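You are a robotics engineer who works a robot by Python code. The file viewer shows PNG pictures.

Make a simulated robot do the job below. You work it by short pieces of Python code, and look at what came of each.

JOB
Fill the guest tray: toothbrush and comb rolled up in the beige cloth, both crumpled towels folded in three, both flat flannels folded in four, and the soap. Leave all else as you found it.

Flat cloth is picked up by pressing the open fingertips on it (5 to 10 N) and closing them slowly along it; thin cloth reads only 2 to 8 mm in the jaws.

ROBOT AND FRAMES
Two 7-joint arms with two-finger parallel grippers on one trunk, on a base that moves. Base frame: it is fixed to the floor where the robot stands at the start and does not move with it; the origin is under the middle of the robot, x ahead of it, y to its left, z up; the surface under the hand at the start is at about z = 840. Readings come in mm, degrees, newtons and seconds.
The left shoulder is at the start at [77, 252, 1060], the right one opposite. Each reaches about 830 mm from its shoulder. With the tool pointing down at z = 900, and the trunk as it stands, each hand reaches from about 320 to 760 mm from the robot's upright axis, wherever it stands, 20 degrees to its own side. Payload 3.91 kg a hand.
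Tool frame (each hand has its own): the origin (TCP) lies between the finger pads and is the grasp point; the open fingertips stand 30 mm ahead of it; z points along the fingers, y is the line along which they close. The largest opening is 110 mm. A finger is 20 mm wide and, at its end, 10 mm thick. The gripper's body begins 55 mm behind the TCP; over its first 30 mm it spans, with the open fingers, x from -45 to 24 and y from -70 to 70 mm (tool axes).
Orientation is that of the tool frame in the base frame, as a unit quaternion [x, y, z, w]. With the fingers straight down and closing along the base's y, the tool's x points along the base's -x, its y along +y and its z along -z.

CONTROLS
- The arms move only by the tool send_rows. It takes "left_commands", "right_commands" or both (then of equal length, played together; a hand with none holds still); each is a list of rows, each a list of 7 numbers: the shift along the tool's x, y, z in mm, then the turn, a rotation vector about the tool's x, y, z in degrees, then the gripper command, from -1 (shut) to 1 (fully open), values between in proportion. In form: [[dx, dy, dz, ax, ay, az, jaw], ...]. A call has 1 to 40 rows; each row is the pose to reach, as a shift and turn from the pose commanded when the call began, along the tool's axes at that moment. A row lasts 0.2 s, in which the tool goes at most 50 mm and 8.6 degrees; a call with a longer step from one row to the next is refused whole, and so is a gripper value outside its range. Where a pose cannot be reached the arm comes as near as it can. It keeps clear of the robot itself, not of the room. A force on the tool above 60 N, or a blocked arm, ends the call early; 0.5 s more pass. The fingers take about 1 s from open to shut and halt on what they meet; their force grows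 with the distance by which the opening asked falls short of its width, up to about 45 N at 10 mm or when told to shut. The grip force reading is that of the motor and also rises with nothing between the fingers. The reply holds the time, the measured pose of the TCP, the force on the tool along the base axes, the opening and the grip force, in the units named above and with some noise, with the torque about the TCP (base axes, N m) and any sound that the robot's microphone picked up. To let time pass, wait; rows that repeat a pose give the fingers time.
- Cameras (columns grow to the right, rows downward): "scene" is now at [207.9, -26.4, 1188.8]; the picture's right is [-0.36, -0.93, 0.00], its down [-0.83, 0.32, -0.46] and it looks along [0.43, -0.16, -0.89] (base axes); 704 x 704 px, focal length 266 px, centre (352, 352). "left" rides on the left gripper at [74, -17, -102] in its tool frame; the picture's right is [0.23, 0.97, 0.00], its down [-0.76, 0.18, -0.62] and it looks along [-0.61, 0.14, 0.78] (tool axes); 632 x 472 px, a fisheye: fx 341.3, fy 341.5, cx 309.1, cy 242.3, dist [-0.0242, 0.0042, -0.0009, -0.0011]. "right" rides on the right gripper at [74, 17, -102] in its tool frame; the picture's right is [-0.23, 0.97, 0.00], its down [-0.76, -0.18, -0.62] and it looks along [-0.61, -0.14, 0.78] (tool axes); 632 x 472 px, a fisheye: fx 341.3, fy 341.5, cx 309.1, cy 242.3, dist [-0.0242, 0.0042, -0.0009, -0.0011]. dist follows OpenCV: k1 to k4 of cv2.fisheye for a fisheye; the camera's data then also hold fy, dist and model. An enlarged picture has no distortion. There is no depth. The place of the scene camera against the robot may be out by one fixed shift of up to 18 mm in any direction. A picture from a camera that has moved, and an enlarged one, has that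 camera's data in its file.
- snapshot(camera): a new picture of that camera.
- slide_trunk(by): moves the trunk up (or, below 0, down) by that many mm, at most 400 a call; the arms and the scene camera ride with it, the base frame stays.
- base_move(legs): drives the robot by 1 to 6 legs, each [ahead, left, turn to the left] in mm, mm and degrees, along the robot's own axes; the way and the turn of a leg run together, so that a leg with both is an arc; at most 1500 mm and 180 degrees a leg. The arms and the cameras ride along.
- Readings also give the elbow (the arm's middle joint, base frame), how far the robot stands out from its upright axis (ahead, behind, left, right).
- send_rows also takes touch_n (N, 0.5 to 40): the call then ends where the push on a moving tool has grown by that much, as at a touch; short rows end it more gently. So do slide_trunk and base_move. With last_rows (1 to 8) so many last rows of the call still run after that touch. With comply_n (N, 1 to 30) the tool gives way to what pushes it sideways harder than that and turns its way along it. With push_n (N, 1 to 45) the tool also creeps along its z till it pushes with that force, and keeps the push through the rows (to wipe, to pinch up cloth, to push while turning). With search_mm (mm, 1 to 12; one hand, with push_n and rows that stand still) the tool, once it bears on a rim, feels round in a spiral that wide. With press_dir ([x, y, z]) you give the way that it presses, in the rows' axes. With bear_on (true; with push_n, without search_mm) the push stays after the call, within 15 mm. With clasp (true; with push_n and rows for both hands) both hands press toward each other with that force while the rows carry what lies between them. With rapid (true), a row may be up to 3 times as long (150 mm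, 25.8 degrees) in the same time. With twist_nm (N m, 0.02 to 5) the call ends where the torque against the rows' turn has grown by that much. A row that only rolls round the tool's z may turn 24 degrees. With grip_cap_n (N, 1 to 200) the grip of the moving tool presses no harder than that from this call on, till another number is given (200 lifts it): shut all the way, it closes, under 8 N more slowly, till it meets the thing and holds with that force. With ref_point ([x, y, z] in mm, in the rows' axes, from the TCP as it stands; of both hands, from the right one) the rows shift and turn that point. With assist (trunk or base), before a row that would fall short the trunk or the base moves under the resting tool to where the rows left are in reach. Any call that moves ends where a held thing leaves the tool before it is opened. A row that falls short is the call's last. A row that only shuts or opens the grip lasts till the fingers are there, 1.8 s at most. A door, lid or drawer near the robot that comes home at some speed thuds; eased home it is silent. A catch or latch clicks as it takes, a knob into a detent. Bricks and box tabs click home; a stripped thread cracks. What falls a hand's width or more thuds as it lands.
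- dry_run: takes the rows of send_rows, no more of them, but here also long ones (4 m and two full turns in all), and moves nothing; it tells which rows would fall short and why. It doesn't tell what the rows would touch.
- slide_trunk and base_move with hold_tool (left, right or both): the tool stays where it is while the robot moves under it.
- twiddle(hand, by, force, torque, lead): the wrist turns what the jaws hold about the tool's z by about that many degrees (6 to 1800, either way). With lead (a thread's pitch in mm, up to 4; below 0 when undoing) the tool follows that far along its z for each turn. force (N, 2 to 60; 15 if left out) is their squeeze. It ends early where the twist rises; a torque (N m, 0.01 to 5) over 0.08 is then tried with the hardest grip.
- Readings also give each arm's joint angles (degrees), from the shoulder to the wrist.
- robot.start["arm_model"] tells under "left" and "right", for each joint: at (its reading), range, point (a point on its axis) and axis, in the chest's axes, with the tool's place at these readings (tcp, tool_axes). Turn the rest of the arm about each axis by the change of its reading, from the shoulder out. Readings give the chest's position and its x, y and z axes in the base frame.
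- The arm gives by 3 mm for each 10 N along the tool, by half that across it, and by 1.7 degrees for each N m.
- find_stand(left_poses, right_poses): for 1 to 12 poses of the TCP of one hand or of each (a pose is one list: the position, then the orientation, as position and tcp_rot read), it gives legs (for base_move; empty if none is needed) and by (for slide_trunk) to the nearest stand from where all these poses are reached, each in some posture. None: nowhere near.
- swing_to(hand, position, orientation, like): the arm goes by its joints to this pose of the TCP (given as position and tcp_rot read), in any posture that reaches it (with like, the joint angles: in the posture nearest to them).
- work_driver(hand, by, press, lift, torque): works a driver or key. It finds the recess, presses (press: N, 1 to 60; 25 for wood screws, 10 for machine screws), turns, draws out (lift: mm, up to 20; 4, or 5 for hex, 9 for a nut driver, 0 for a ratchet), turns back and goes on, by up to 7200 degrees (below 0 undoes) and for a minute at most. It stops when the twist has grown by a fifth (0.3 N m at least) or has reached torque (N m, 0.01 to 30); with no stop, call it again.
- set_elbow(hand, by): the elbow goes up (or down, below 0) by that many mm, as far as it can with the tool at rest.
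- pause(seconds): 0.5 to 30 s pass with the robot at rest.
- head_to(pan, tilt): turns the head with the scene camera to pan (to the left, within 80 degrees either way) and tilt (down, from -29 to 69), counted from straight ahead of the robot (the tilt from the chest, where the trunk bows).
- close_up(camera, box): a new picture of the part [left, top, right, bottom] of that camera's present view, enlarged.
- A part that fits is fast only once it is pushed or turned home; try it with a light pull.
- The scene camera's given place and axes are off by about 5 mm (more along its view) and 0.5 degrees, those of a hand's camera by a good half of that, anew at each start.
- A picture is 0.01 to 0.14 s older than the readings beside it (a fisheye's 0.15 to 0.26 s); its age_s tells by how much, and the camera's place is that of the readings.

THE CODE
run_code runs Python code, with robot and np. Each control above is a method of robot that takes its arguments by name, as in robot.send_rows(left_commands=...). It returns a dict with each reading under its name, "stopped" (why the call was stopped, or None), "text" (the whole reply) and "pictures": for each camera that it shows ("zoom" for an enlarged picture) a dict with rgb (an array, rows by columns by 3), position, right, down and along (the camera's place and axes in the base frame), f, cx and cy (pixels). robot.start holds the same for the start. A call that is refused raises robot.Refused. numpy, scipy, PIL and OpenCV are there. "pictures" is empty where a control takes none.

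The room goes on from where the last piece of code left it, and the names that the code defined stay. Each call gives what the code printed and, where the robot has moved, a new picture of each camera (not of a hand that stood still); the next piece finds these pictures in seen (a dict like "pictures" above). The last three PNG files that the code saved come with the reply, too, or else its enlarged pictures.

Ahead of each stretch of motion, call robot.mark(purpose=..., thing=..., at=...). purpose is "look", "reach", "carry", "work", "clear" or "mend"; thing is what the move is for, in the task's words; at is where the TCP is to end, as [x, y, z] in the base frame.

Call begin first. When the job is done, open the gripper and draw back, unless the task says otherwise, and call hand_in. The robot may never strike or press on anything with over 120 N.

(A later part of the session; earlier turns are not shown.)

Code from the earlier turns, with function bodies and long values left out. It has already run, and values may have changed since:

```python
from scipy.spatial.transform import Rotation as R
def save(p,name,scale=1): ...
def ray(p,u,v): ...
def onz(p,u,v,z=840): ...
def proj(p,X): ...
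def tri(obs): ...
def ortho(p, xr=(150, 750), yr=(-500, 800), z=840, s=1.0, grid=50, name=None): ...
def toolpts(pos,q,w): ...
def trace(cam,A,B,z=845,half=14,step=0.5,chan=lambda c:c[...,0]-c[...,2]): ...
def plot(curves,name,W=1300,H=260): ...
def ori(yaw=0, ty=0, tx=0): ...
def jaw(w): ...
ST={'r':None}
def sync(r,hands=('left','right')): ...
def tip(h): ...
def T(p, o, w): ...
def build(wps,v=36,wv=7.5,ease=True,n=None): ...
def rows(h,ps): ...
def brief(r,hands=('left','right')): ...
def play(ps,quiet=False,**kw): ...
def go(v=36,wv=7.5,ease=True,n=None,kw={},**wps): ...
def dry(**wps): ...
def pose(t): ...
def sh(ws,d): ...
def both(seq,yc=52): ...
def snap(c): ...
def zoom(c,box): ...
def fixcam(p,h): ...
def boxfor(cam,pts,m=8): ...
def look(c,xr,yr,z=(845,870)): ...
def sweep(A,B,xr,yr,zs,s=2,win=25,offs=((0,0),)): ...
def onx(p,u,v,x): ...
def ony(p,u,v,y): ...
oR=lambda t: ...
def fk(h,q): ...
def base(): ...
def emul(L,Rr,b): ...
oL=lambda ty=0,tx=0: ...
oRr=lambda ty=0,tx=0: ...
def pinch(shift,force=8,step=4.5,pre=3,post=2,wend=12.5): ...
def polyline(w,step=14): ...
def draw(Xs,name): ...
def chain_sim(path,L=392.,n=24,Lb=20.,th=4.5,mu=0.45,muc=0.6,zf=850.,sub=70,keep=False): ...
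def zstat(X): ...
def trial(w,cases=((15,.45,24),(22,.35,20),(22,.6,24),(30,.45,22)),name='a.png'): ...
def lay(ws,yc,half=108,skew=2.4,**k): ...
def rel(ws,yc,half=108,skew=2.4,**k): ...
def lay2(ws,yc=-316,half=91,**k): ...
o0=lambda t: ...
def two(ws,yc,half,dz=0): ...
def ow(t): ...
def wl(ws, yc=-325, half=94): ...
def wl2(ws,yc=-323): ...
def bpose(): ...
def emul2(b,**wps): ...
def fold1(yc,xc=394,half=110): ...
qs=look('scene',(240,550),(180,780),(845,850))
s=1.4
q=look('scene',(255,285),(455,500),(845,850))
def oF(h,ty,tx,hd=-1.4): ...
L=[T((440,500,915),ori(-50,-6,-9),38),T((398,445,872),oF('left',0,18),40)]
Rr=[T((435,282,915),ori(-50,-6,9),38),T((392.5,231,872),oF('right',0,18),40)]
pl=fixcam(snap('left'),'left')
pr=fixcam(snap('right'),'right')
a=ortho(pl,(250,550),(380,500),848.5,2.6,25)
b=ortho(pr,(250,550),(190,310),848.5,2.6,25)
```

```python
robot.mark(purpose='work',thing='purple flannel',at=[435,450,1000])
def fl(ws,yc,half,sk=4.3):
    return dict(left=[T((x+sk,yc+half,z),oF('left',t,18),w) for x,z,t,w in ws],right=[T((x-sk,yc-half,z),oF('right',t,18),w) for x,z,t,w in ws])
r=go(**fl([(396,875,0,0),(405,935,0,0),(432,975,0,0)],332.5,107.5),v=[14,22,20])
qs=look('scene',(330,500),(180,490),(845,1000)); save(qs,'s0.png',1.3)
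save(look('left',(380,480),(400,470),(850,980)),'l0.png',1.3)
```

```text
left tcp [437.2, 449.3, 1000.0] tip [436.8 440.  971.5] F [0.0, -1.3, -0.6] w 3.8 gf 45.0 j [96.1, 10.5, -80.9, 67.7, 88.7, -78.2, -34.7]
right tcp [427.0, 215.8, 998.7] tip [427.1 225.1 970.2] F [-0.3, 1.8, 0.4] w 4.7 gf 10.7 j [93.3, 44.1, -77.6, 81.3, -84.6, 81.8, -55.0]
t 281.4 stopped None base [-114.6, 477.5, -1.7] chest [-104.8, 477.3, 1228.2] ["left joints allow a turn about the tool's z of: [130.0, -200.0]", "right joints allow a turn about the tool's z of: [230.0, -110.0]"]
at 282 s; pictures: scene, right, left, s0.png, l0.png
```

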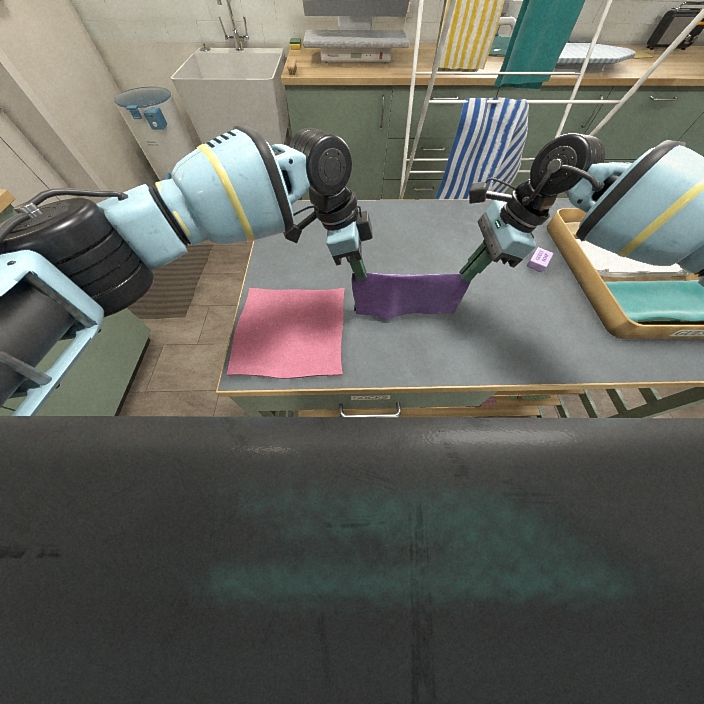

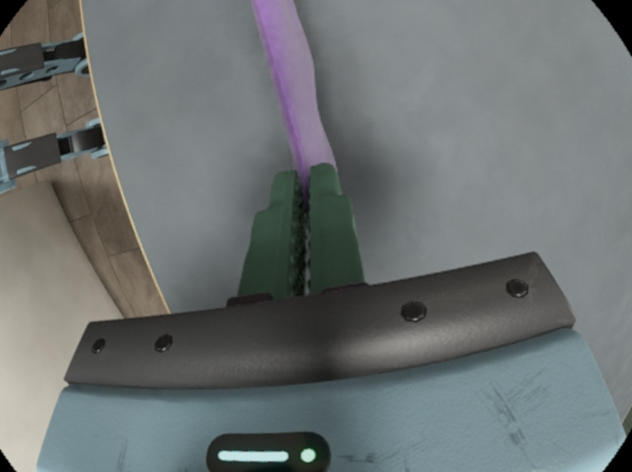

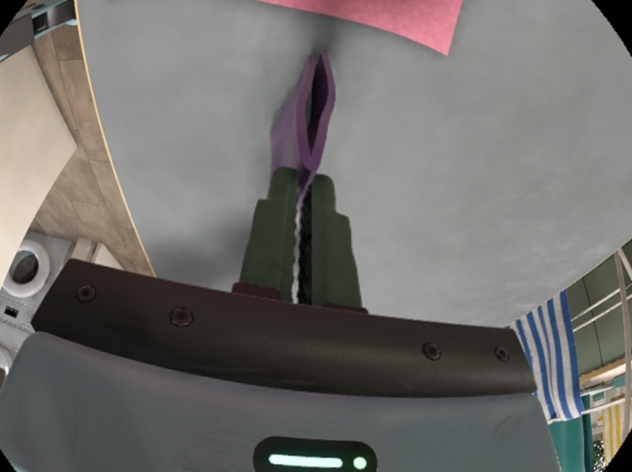

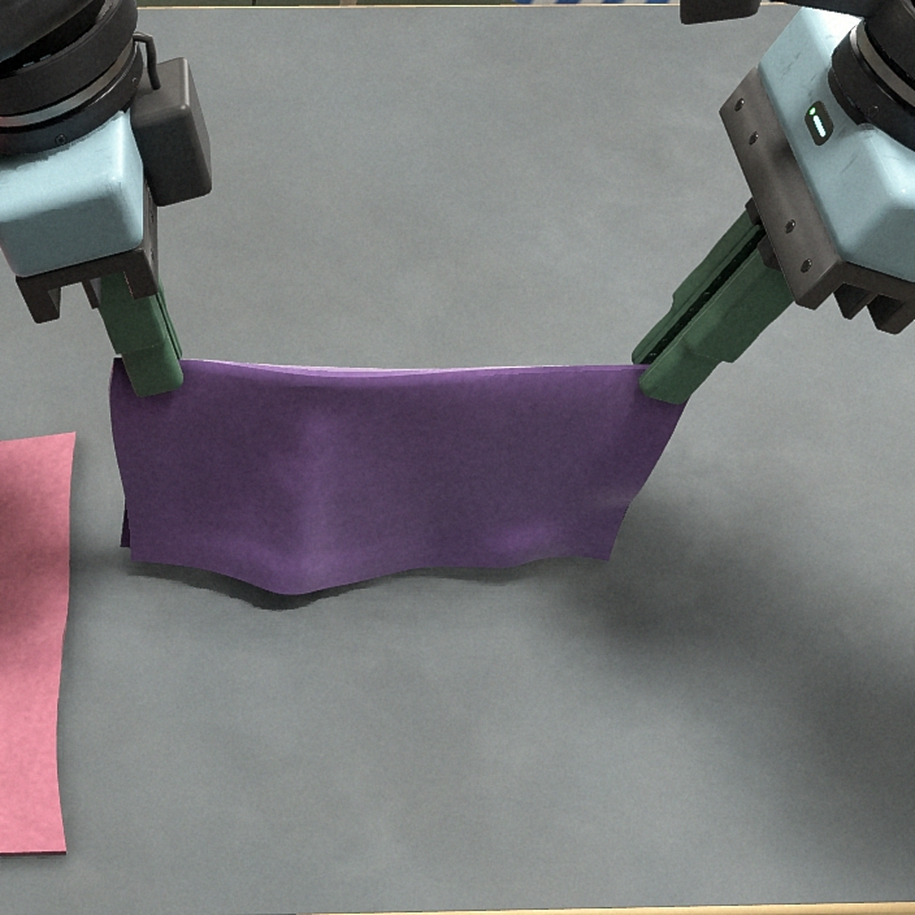

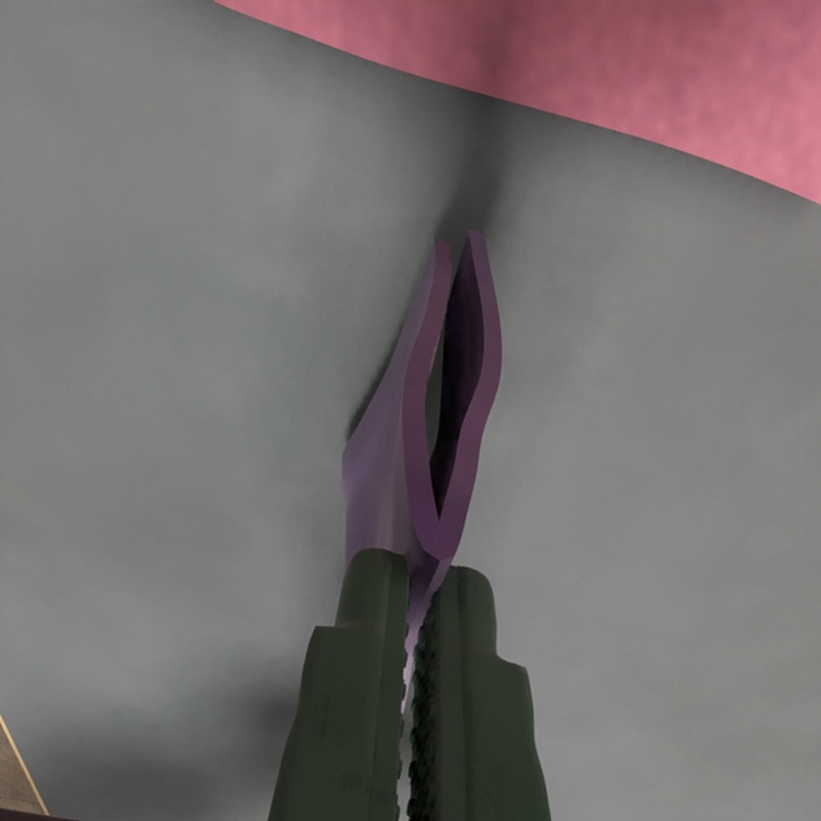

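```python
robot.mark(purpose='work',thing='purple flannel',at=[305,450,888])
ws=[(432,958,-12,0),(400,945,-21,0),(358,912,-30,0),(332,880,-36,0),(320,866,-38,0)]
r=go(**fl(ws,333,106.5),v=[14,16,20,20,14])
r=go(**fl([(319,866,-38,22)],333,106.5),n=2,ease=False)
robot.mark(purpose='clear',thing='purple flannel',at=[300,470,935])
r=go(**fl([(308,882,-35,26),(312,912,-25,32)],338,106.5),n=3,ease=False)
qs=look('scene',(280,480),(180,490),(845,870)); save(qs,'s0.png',1.3)
save(look('left',(300,450),(400,470),(845,870)),'l0.png',1.3)
```

```text
left tcp [306.8, 449.9, 884.3] tip [324.2 440.1 861.9] F [0.0, 0.1, -0.6] w 3.5 gf 45.5 j [81.1, 21.3, -100.9, 113.4, 19.4, -69.7, 11.0]
right tcp [297.2, 218.0, 883.9] tip [314.8 226.7 861.3] F [-0.1, 1.0, 0.7] w 4.5 gf 9.7 j [64.7, 68.2, -82.9, 125.8, -153.2, 42.8, -17.5]
t 285.4 stopped None base [-114.6, 477.5, -1.7] chest [-104.9, 477.5, 1228.5] ["left joints allow a turn about the tool's z of: [240.0, -210.0]", "right joints allow a turn about the tool's z of: [270.0, -170.0]"]
left tcp [305.7, 449.6, 884.4] tip [323.  439.8 862. ] F [-0.2, 0.2, -0.5] w 21.6 gf 0.0 j [81.0, 21.3, -100.9, 113.4, 19.5, -69.8, 11.0]
right tcp [297.1, 217.7, 884.0] tip [314.7 226.5 861.3] F [-0.5, 1.2, 1.1] w 21.6 gf 0.1 j [64.6, 68.2, -83.0, 125.8, -153.2, 42.7, -17.5]
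t 286.3 stopped None base [-114.6, 477.5, -1.7] chest [-105.3, 477.4, 1228.9] ["left joints allow a turn about the tool's z of: [240.0, -210.0]", "right joints allow a turn about the tool's z of: [270.0, -170.0]"]
left tcp [304.7, 454.6, 933.9] tip [316.5 445.  908. ] F [0.0, 0.4, -0.5] w 32.6 gf 0.0 j [87.4, 23.0, -93.7, 114.8, 44.0, -70.8, 4.1]
right tcp [294.9, 222.7, 933.4] tip [307.2 231.7 907.6] F [-0.8, 0.8, 0.4] w 32.6 gf 0.0 j [75.9, 68.0, -81.1, 127.1, -123.9, 53.9, -29.2]
t 287.5 stopped None base [-114.7, 477.5, -1.7] chest [-105.5, 477.3, 1228.9] ["left joints allow a turn about the tool's z of: [240.0, -230.0]", "right joints allow a turn about the tool's z of: [210.0, -150.0]"]
at 288 s; pictures: scene, right, left, s0.png, l0.png
```

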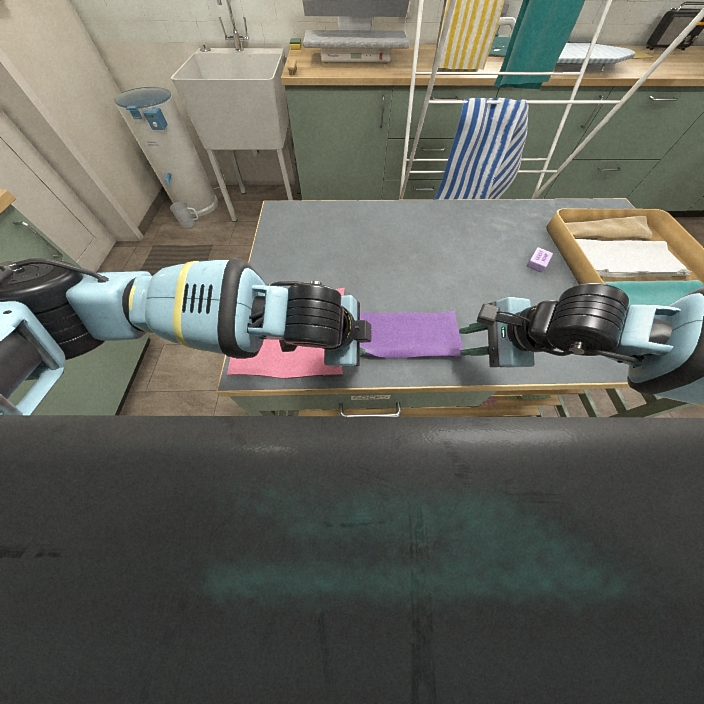

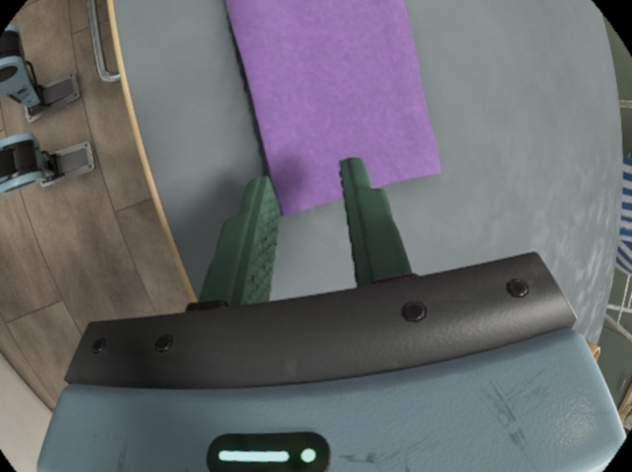

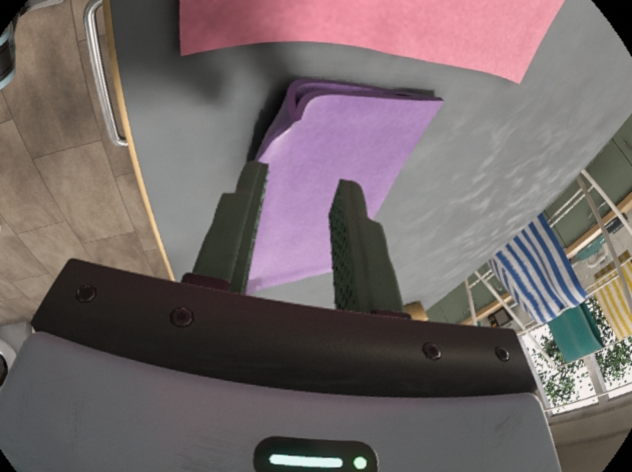

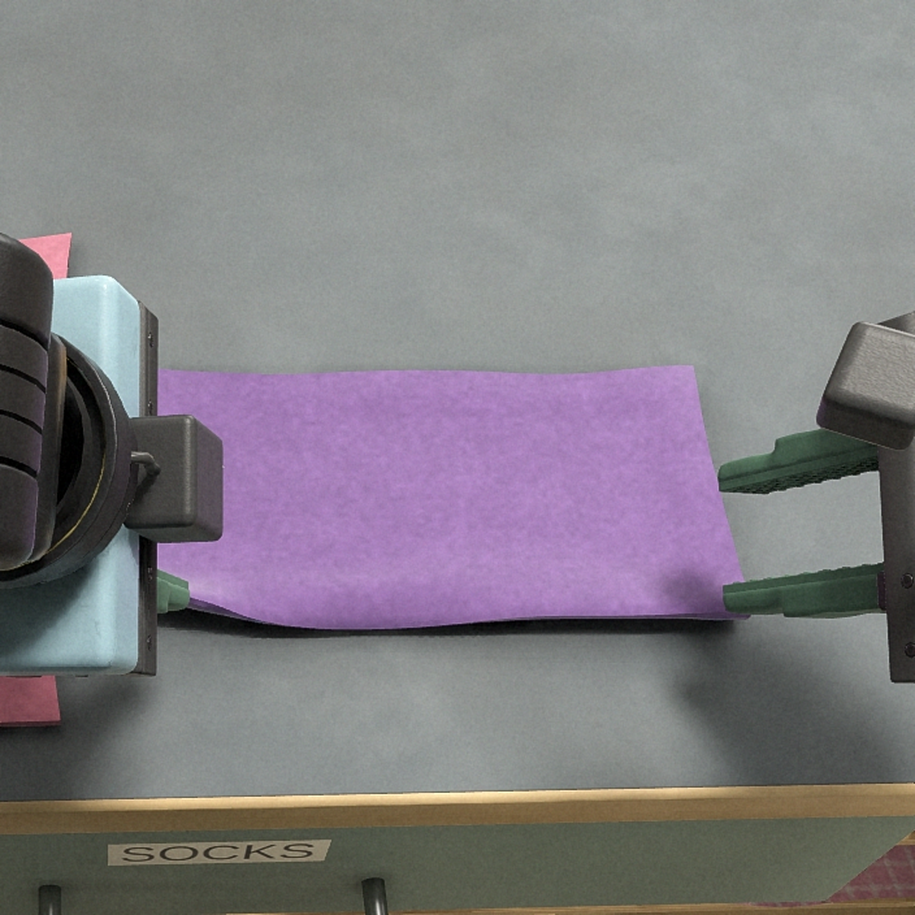

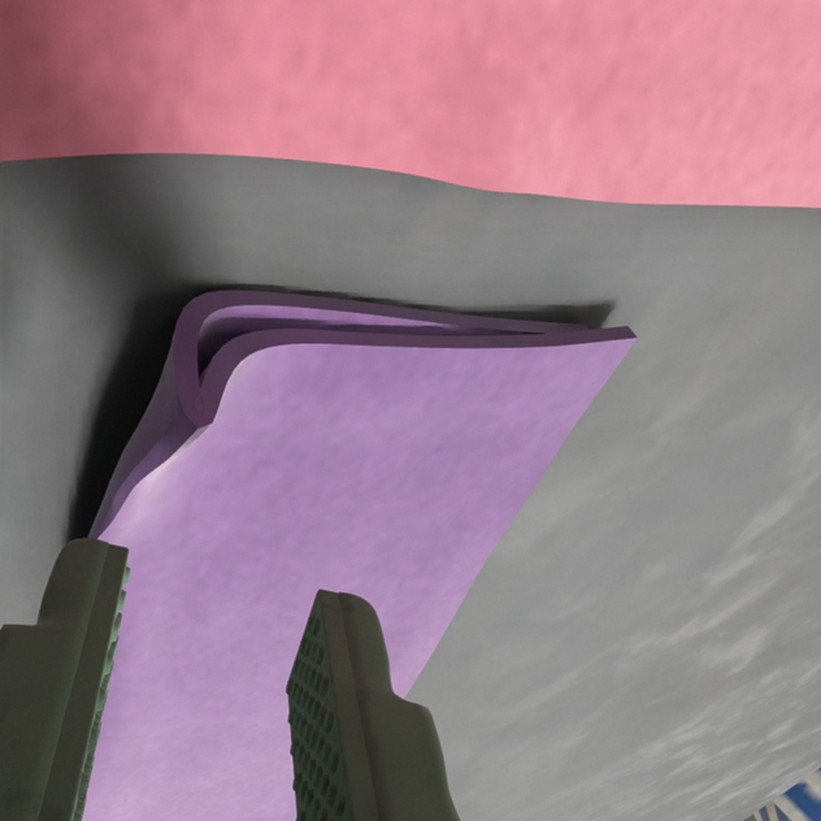

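```python
robot.mark(purpose='reach',thing='pink flannel',at=[400,726,880])
L=[T((360,590,912),oF('left',-12,18),37),T((400,716,872),oF('left',0,18),40)]
Rr=[T((352,376,912),oF('right',-12,18),37),T((395,502,872),oF('right',0,18),40)]
r=go(left=L,right=Rr)
pl=fixcam(snap('left'),'left'); pr=fixcam(snap('right'),'right')
a=ortho(pl,(250,550),(650,770),848.5,2.6,25); b=ortho(pr,(250,550),(440,560),848.5,2.6,25)
save(np.hstack([a,b]),'o0.png',1.3)
```

```text
left tcp [399.6, 726.5, 895.7] tip [399.2 717.2 867.2] F [-0.2, 0.2, -0.2] w 38.6 gf 0.1 j [88.2, 49.4, -88.9, 86.9, 94.5, -66.6, -56.1]
right tcp [394.3, 492.5, 895.2] tip [394.4 501.7 866.6] F [-0.4, 0.0, 0.4] w 38.6 gf 0.1 j [83.8, 10.8, -81.9, 73.4, -102.8, 71.9, -30.5]
t 290.0 stopped None base [-114.6, 477.5, -1.7] chest [-105.0, 477.5, 1228.2] ["left joints allow a turn about the tool's z of: [110.0, -230.0]", "right joints allow a turn about the tool's z of: [230.0, -140.0]"]
at 290 s; pictures: scene, right, left, o0.png
```

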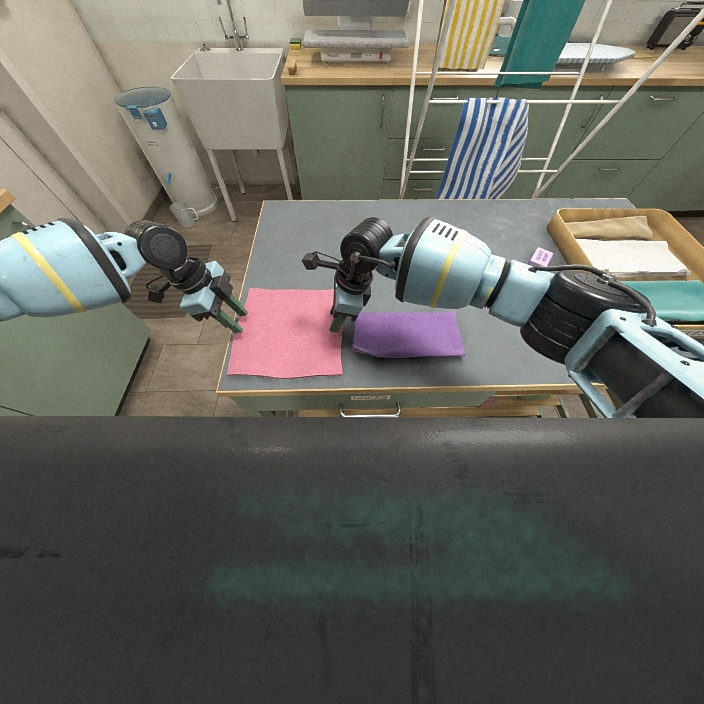

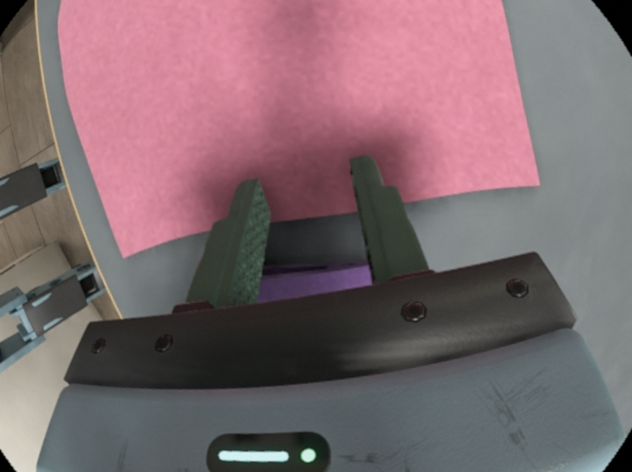

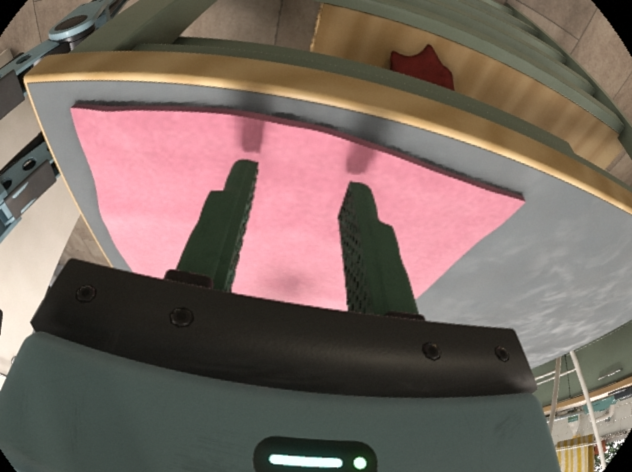

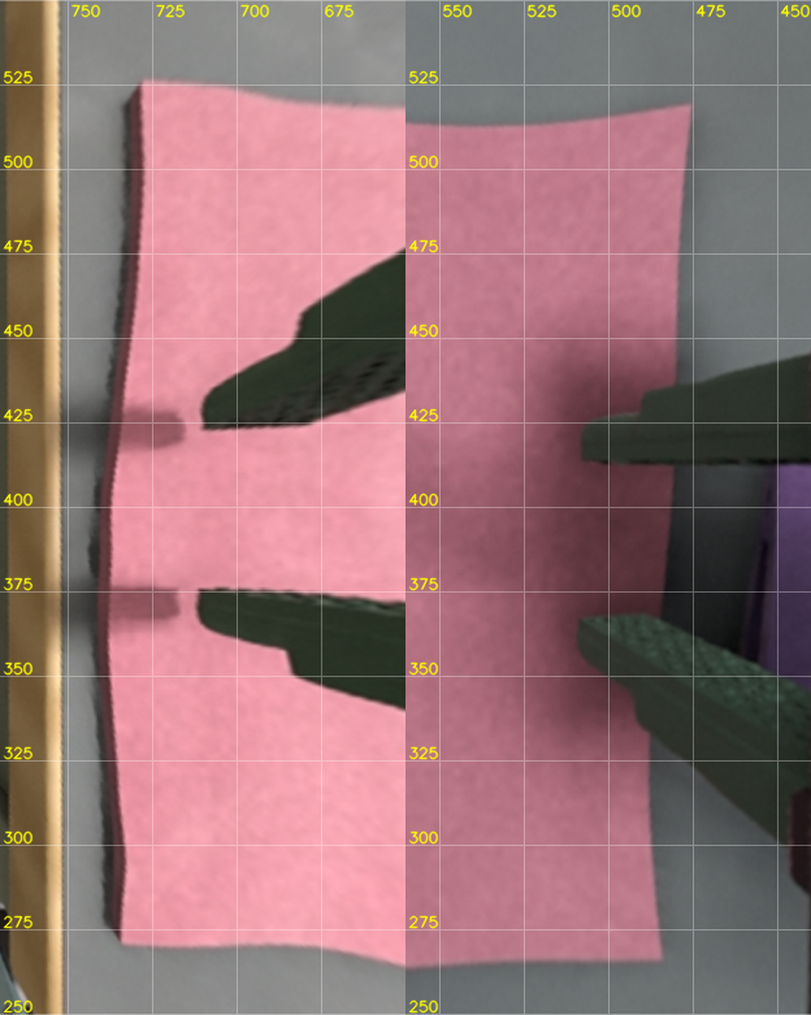

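```python
sync(ST['r'])
r=go(left=[T((398.5,715,852.5),oF('left',0,18),40)],right=[T((392,501,852.5),oF('right',0,18),40)],n=2,ease=False)
r=pinch({'left':(0,0,0),'right':(0,0,0)},force=8)
if min(r['left_width'],r['right_width'])>2.5:
    robot.mark(purpose='work',thing='pink flannel',at=[450,723,1000])
    tl=np.array(r['left_position'])+R.from_quat(r['left_tcp_rot']).apply([0,0,30]); tr=np.array(r['right_position'])+R.from_quat(r['right_tcp_rot']).apply([0,0,30])
    YC=(tl[1]+tr[1])/2; HF=(tl[1]-tr[1])/2+1.5; print(YC,HF)
    r=go(**fl([(396,875,0,0),(410,935,0,0),(448,977,0,0)],YC,HF,3.2),v=[14,22,20])
qs=look('scene',(330,500),(460,770),(845,1000)); save(qs,'s0.png',1.3)
save(look('left',(400,500),(670,740),(850,980)),'l0.png',1.3)
```

```text
left tcp [399.2, 723.5, 880.7] tip [399.2 714.2 852.2] F [-0.1, 0.2, -0.4] w 38.6 gf 0.1 j [86.7, 48.8, -89.2, 86.6, 93.0, -64.6, -55.5]
right tcp [392.0, 491.2, 880.8] tip [392.2 500.4 852.2] F [-0.4, 0.3, 0.6] w 38.6 gf 0.1 j [82.5, 11.0, -82.5, 73.2, -103.8, 70.5, -30.2]
t 290.6 stopped None base [-114.6, 477.5, -1.7] chest [-104.9, 477.6, 1228.1] ["left joints allow a turn about the tool's z of: [110.0, -230.0]", "right joints allow a turn about the tool's z of: [230.0, -140.0]"]
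left tcp [400.1, 721.1, 878.4] tip [400.2 711.7 849.9] F [1.0, 1.1, 6.9] w 4.9 gf 12.8 j [86.0, 48.4, -88.6, 86.1, 92.7, -64.2, -56.1]
right tcp [391.2, 494.0, 878.0] tip [391.6 503.3 849.5] F [-1.3, -0.9, 8.4] w 5.1 gf 11.5 j [82.2, 10.6, -82.6, 72.8, -104.2, 69.8, -30.3]
t 299.7 stopped None base [-114.6, 477.5, -1.7] chest [-105.8, 477.0, 1228.4] ["left joints allow a turn about the tool's z of: [110.0, -230.0]", "right joints allow a turn about the tool's z of: [210.0, -140.0]"]
607.4839473335273 105.68934235373925
left tcp [450.9, 721.9, 1001.1] tip [450.5 712.7 972.6] F [-0.1, -0.1, -0.7] w 4.7 gf 12.4 j [97.4, 43.9, -83.7, 77.5, 99.4, -79.8, -58.0]
right tcp [445.3, 492.3, 1002.1] tip [445.4 501.7 973.6] F [-0.4, 0.6, 0.6] w 4.7 gf 9.9 j [93.9, 6.6, -76.3, 62.9, -95.3, 80.7, -36.3]
t 301.9 stopped None base [-114.6, 477.5, -1.7] chest [-105.3, 477.4, 1229.0] ["left joints allow a turn about the tool's z of: [110.0, -230.0]", "right joints allow a turn about the tool's z of: [210.0, -130.0]"]
at 303 s; pictures: scene, right, left, s0.png, l0.png
```

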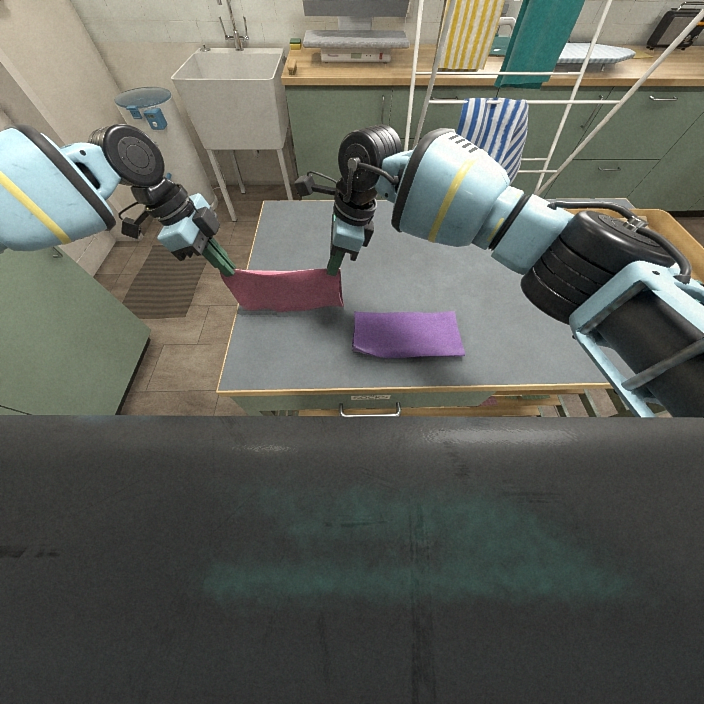

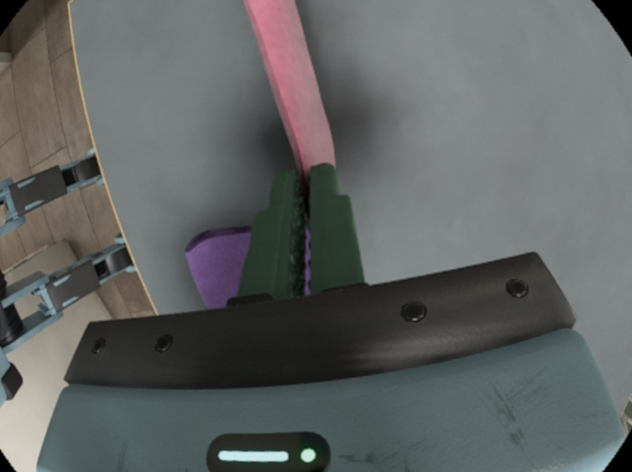

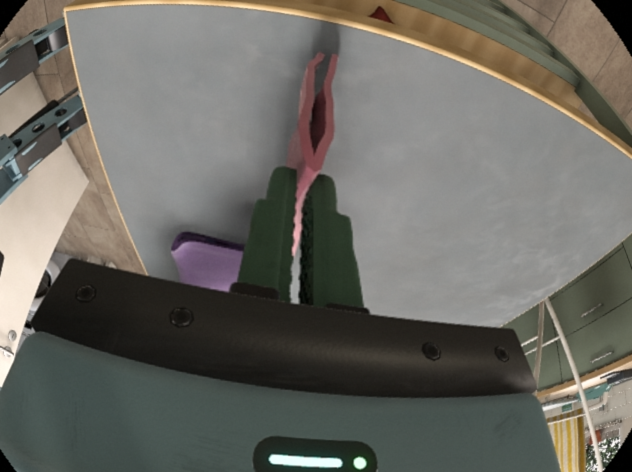

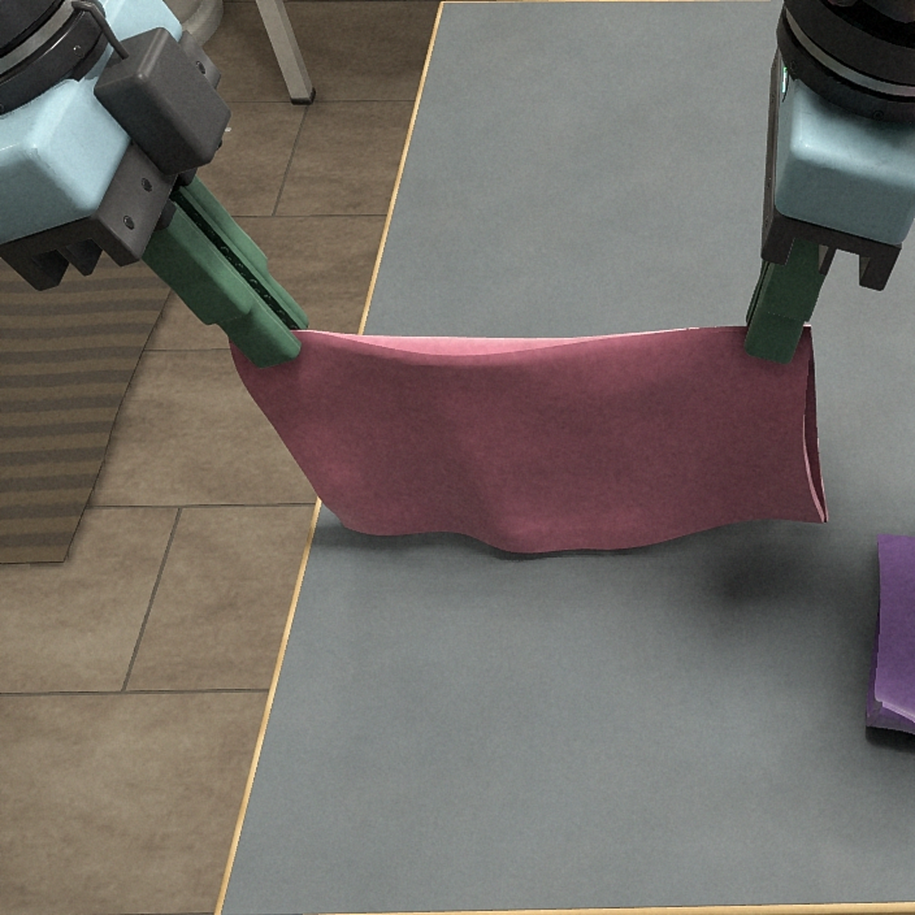

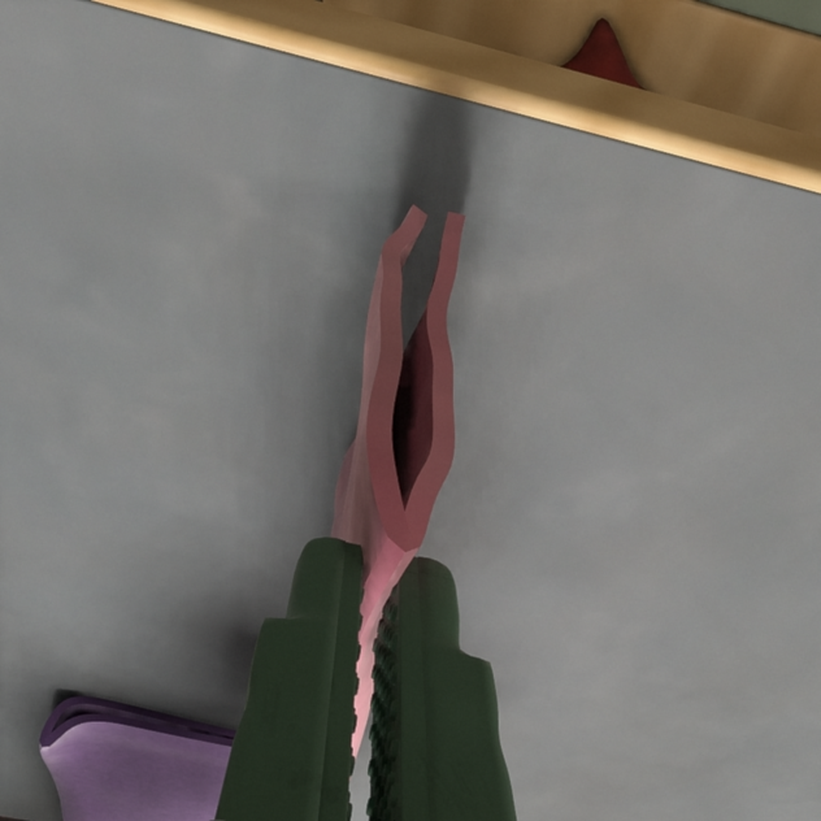

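```python
robot.mark(purpose='work',thing='pink flannel',at=[302,723,885])
ws=[(446,960,-12,0),(412,947,-22,0),(366,913,-32,0),(334,880,-38,0),(316,866,-40,0)]
r=go(**fl(ws,YC+1,HF+0.5,3.2),v=[14,16,20,20,14])
r=go(**fl([(315,866,-40,22)],YC+1,HF+0.5,3.2),n=2,ease=False)
robot.mark(purpose='clear',thing='pink flannel',at=[300,715,935])
d=fl([(305,882,-36,26),(312,915,-24,36)],YC-8,HF,3.2)
r=go(**d,n=3,ease=False); sync(r)
qs=look('scene',(280,480),(180,760),(845,870)); save(qs,'s0.png',1.5)
save(look('left',(300,450),(680,750),(845,870)),'l0.png',1.3)
```

```text
left tcp [299.8, 724.7, 883.6] tip [317.7 715.  861.5] F [0.2, 0.4, -0.8] w 4.5 gf 11.1 j [67.4, 70.9, -88.5, 127.7, 20.5, -40.4, -12.2]
right tcp [294.9, 493.8, 884.0] tip [313.3 502.6 862. ] F [-0.2, 1.0, 0.5] w 4.5 gf 8.7 j [79.0, 19.6, -100.6, 114.3, -163.8, 73.0, 11.2]
t 305.9 stopped None base [-114.6, 477.5, -1.7] chest [-104.9, 477.5, 1228.5] ["left joints allow a turn about the tool's z of: [200.0, -270.0]", "right joints allow a turn about the tool's z of: [160.0, -240.0]"]
left tcp [298.9, 724.5, 884.2] tip [316.8 714.8 862.1] F [-0.1, 0.6, -0.7] w 22.5 gf 0.1 j [67.3, 70.9, -88.5, 127.8, 20.4, -40.5, -12.1]
right tcp [293.9, 493.9, 884.5] tip [312.4 502.7 862.5] F [-0.6, 1.2, 0.4] w 21.6 gf 0.2 j [79.0, 19.6, -100.6, 114.5, -163.8, 73.1, 11.2]
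t 311.5 stopped None base [-114.6, 477.5, -1.7] chest [-105.0, 477.4, 1228.6] ["left joints allow a turn about the tool's z of: [200.0, -270.0]", "right joints allow a turn about the tool's z of: [160.0, -240.0]"]
left tcp [303.2, 714.4, 936.8] tip [314.3 704.9 910.6] F [0.0, 0.2, -0.7] w 36.4 gf 0.1 j [81.9, 69.1, -86.9, 127.7, 58.6, -53.3, -28.3]
right tcp [297.9, 484.1, 937.2] tip [309.5 493.2 911.1] F [-1.3, 0.7, 0.3] w 35.6 gf 0.1 j [86.1, 22.2, -91.5, 115.2, -134.9, 72.8, 3.0]
t 312.6 stopped None base [-114.6, 477.5, -1.7] chest [-104.8, 477.2, 1228.5] ["left joints allow a turn about the tool's z of: [150.0, -210.0]", "right joints allow a turn about the tool's z of: [210.0, -240.0]"]
at 313 s; pictures: scene, right, left, s0.png, l0.png
```

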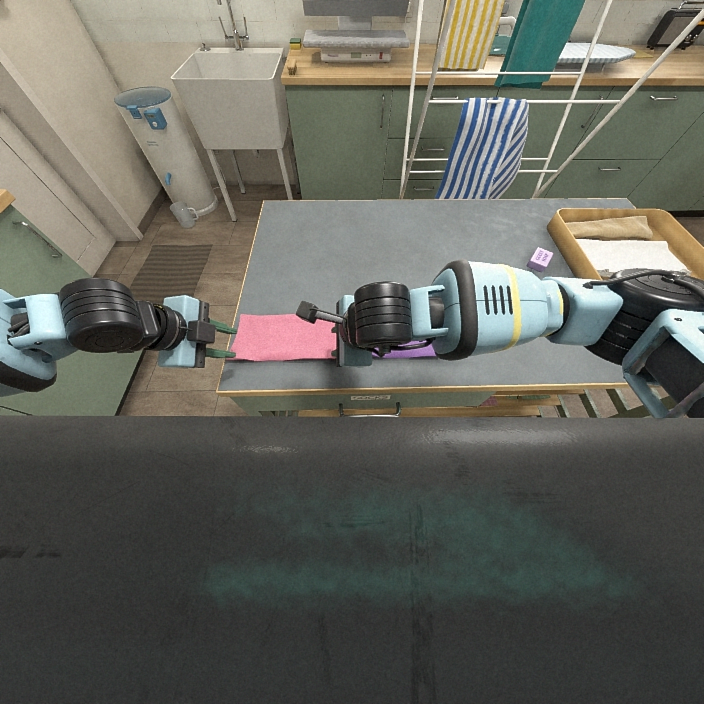

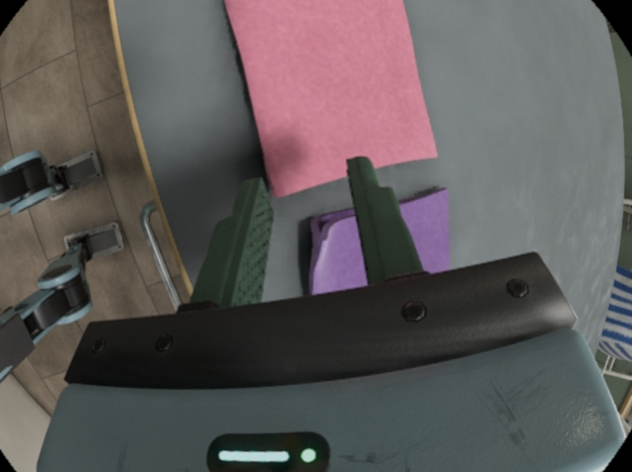

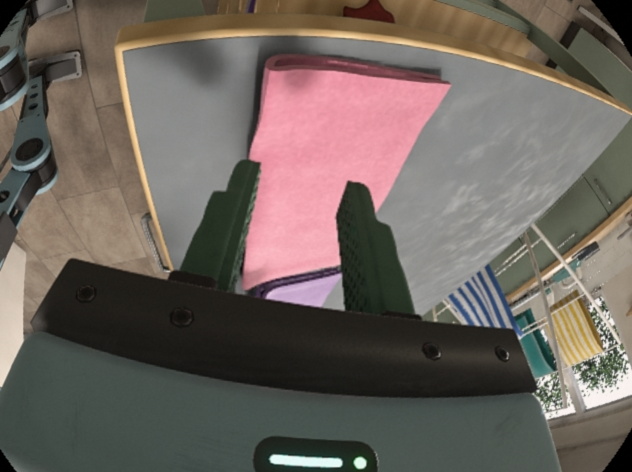

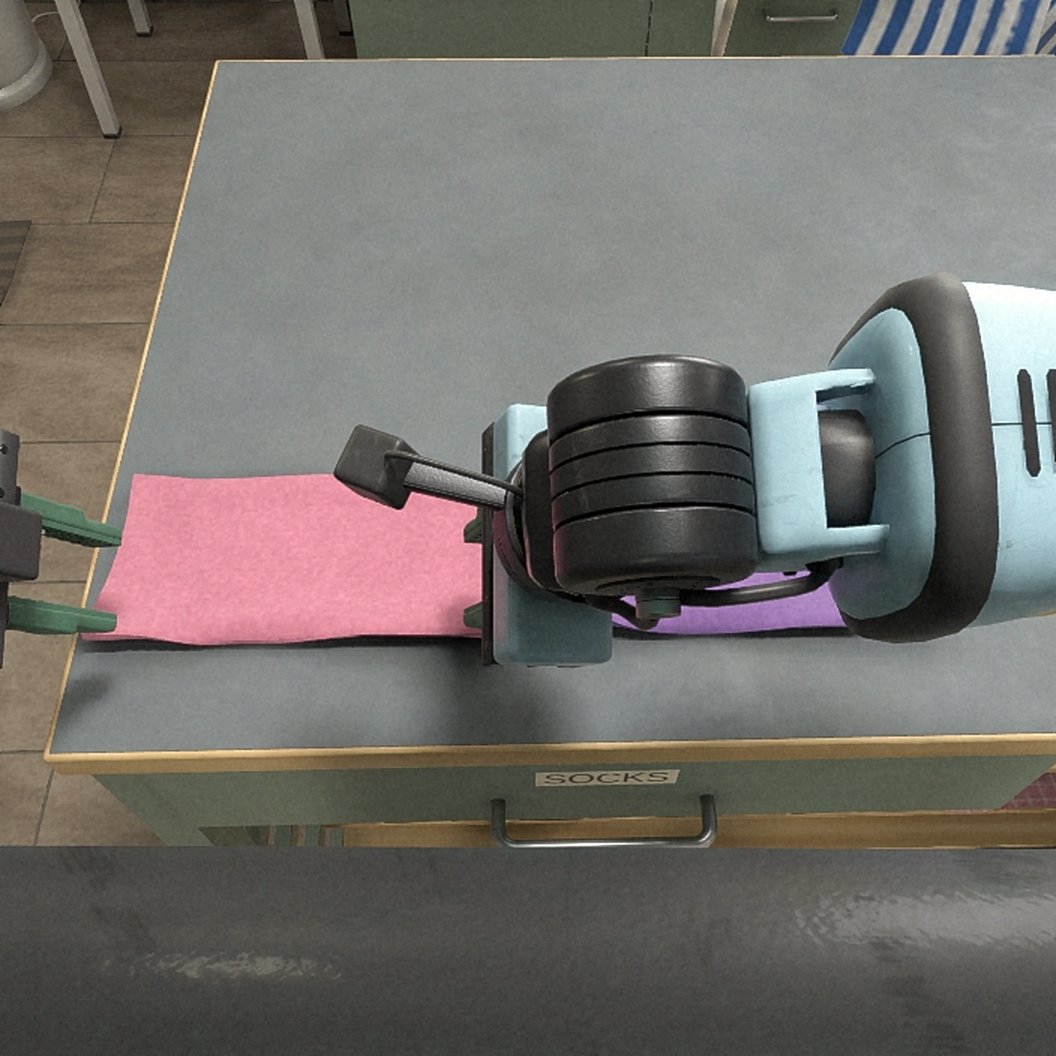

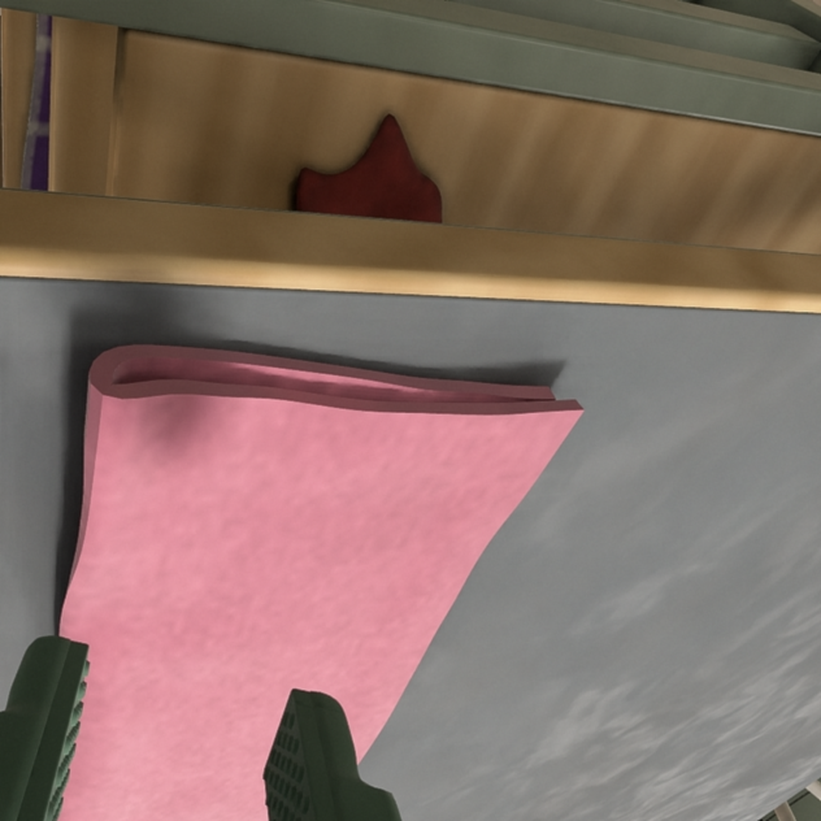

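```python
robot.mark(purpose='reach',thing='flannels',at=[372,607,905])
oV=lambda ty=0,tx=0,hd=-1.4: R.from_euler('z',hd,degrees=True)*ori(0,ty,tx)
L=[T((345,655,912),ori(-46,-12,-9),44),T((372,607.5,878),oV(),52)]
Rr=[T((343,410,912),ori(-46,-12,9),44),T((374,331,878),oV(),52)]
d=dry(left=L,right=Rr)
if 'every row' in d['text']:
    r=go(left=L,right=Rr)
pl=fixcam(snap('left'),'left'); pr=fixcam(snap('right'),'right')
a=ortho(pl,(280,470),(465,755),853,3,25); b=ortho(pr,(280,470),(185,475),853,3,25)
save(np.vstack([a,b]),'o0.png',1)
```

```text
every row is in reach
left tcp [371.5, 607.3, 907.7] tip [371.6 607.4 877.7] F [0.2, 0.3, -0.4] w 51.4 gf 0.1 j [84.3, 31.0, -81.7, 93.3, 71.5, -88.1, 61.5]
right tcp [373.5, 331.3, 909.0] tip [373.6 331.4 879. ] F [-0.7, 0.0, 0.4] w 52.6 gf 0.1 j [99.7, 28.4, -102.8, 90.5, -95.8, 74.2, -116.5]
t 316.0 stopped None base [-114.6, 477.5, -1.7] chest [-105.1, 477.5, 1228.9] ["left joints allow a turn about the tool's z of: [230.0, -130.0]", "right joints allow a turn about the tool's z of: [290.0, -50.0]"]
at 316 s; pictures: scene, right, left, o0.png
```

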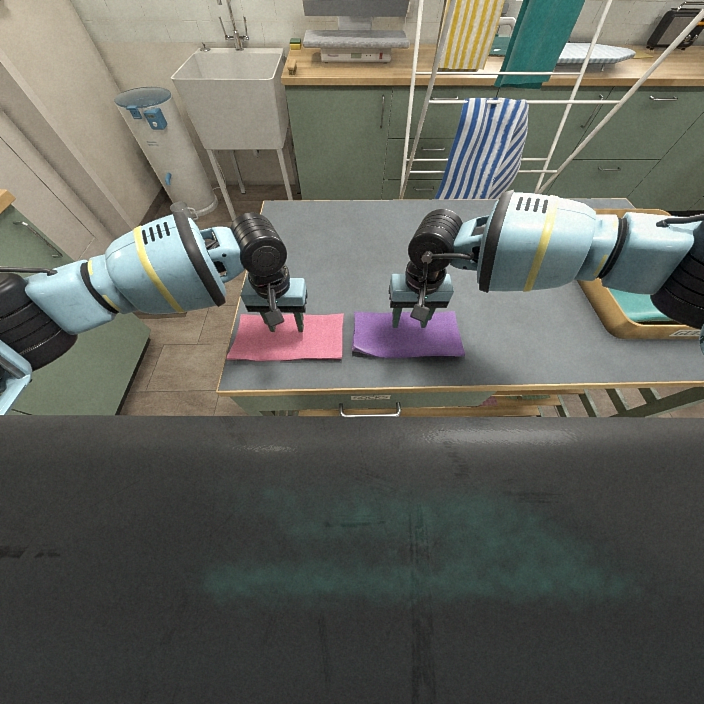

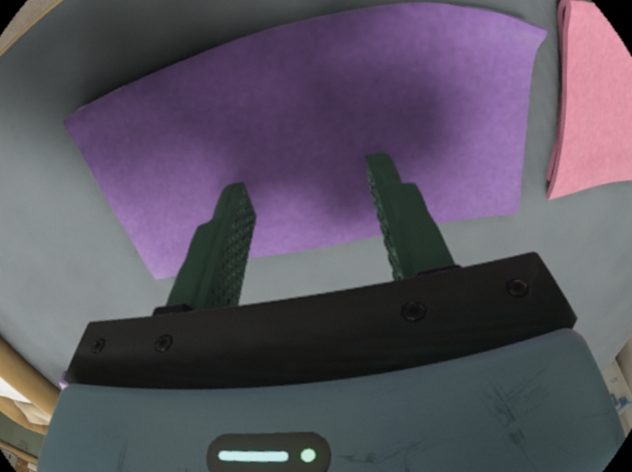

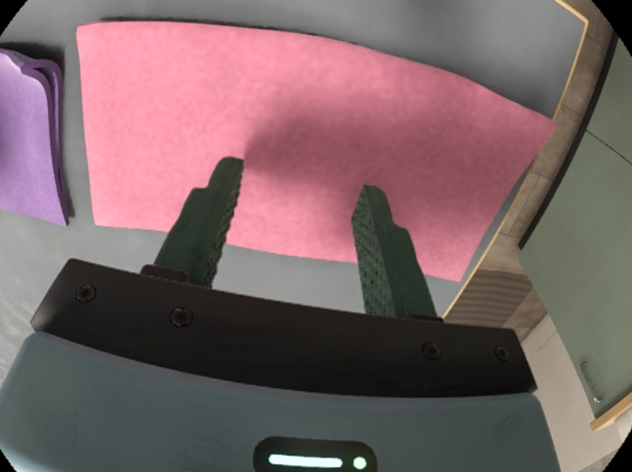

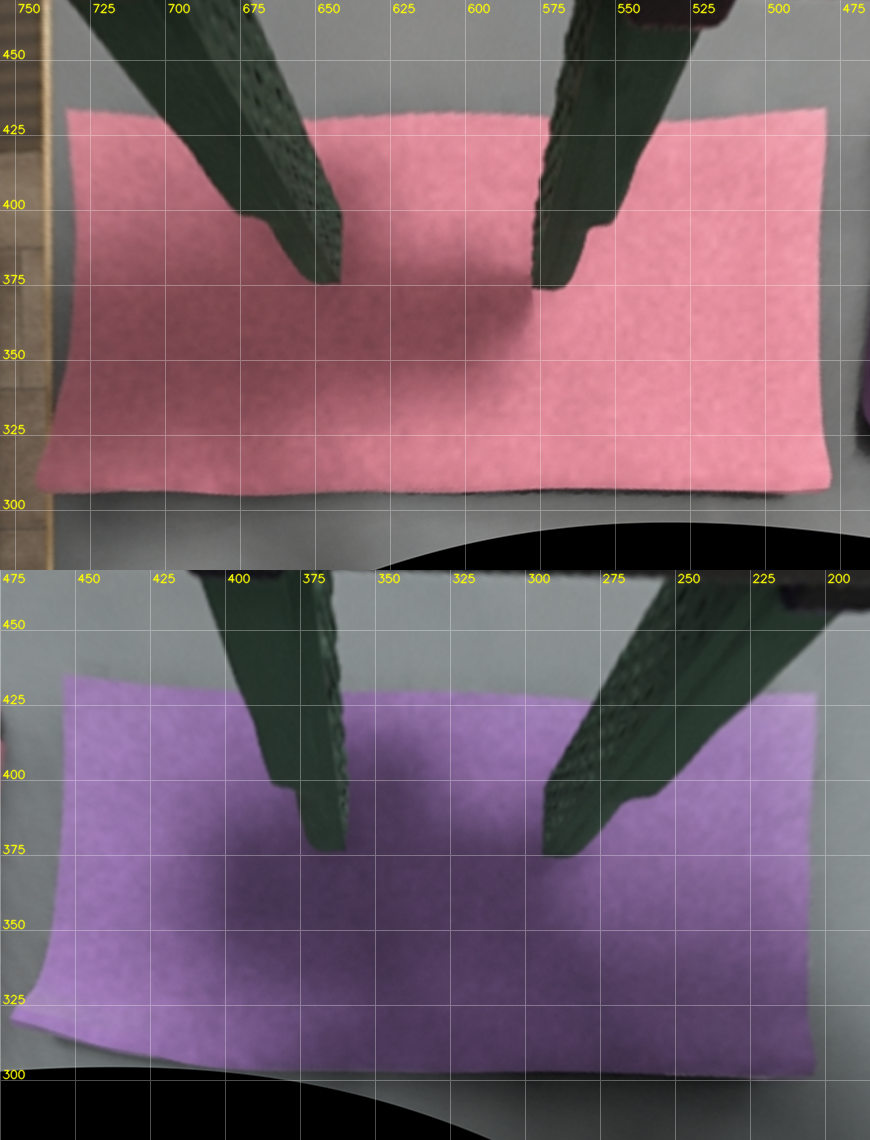

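```python
r=go(left=[T((367.5,607,856),oV(0,0,0),52)],right=[T((365,329.5,856),oV(0,0,-0.7),52)],n=3,ease=False)
r=pinch({'left':(0,0,0),'right':(0,0,0)},force=9,wend=16)
save(look('scene',(280,450),(200,740),(845,880)),'s0.png',1.5)
save(look('left',(300,430),(560,650),(845,880)),'l0.png',1.2)
save(look('right',(300,430),(285,375),(845,880)),'r0.png',1.2)
```

```text
left tcp [367.4, 606.7, 886.6] tip [367.5 606.8 856.6] F [0.2, 0.2, -0.6] w 51.4 gf 0.1 j [82.2, 30.7, -82.4, 92.7, 69.5, -86.3, 62.7]
right tcp [364.8, 330.4, 887.0] tip [365.  330.2 857. ] F [0.0, 0.3, 0.4] w 52.6 gf 0.0 j [97.8, 28.3, -104.1, 91.1, -98.2, 72.7, -115.5]
t 317.0 stopped None base [-114.6, 477.5, -1.7] chest [-105.2, 477.4, 1228.9] ["left joints allow a turn about the tool's z of: [240.0, -130.0]", "right joints allow a turn about the tool's z of: [290.0, -50.0]"]
left tcp [367.6, 607.3, 880.2] tip [368.  607.2 850.2] F [1.5, 0.9, 8.9] w 8.3 gf 34.1 j [81.4, 30.7, -82.3, 92.4, 68.5, -85.4, 62.5]
right tcp [364.3, 331.1, 881.5] tip [364.5 331.2 851.5] F [-1.3, 0.3, 9.8] w 8.1 gf 44.3 j [97.0, 28.4, -104.0, 90.8, -98.7, 71.8, -115.8]
t 320.5 stopped None base [-114.6, 477.5, -1.7] chest [-106.2, 478.0, 1229.0] ["left joints allow a turn about the tool's z of: [230.0, -130.0]", "right joints allow a turn about the tool's z of: [290.0, -50.0]"]
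at 320 s; pictures: scene, right, left, s0.png, l0.png, r0.png
```

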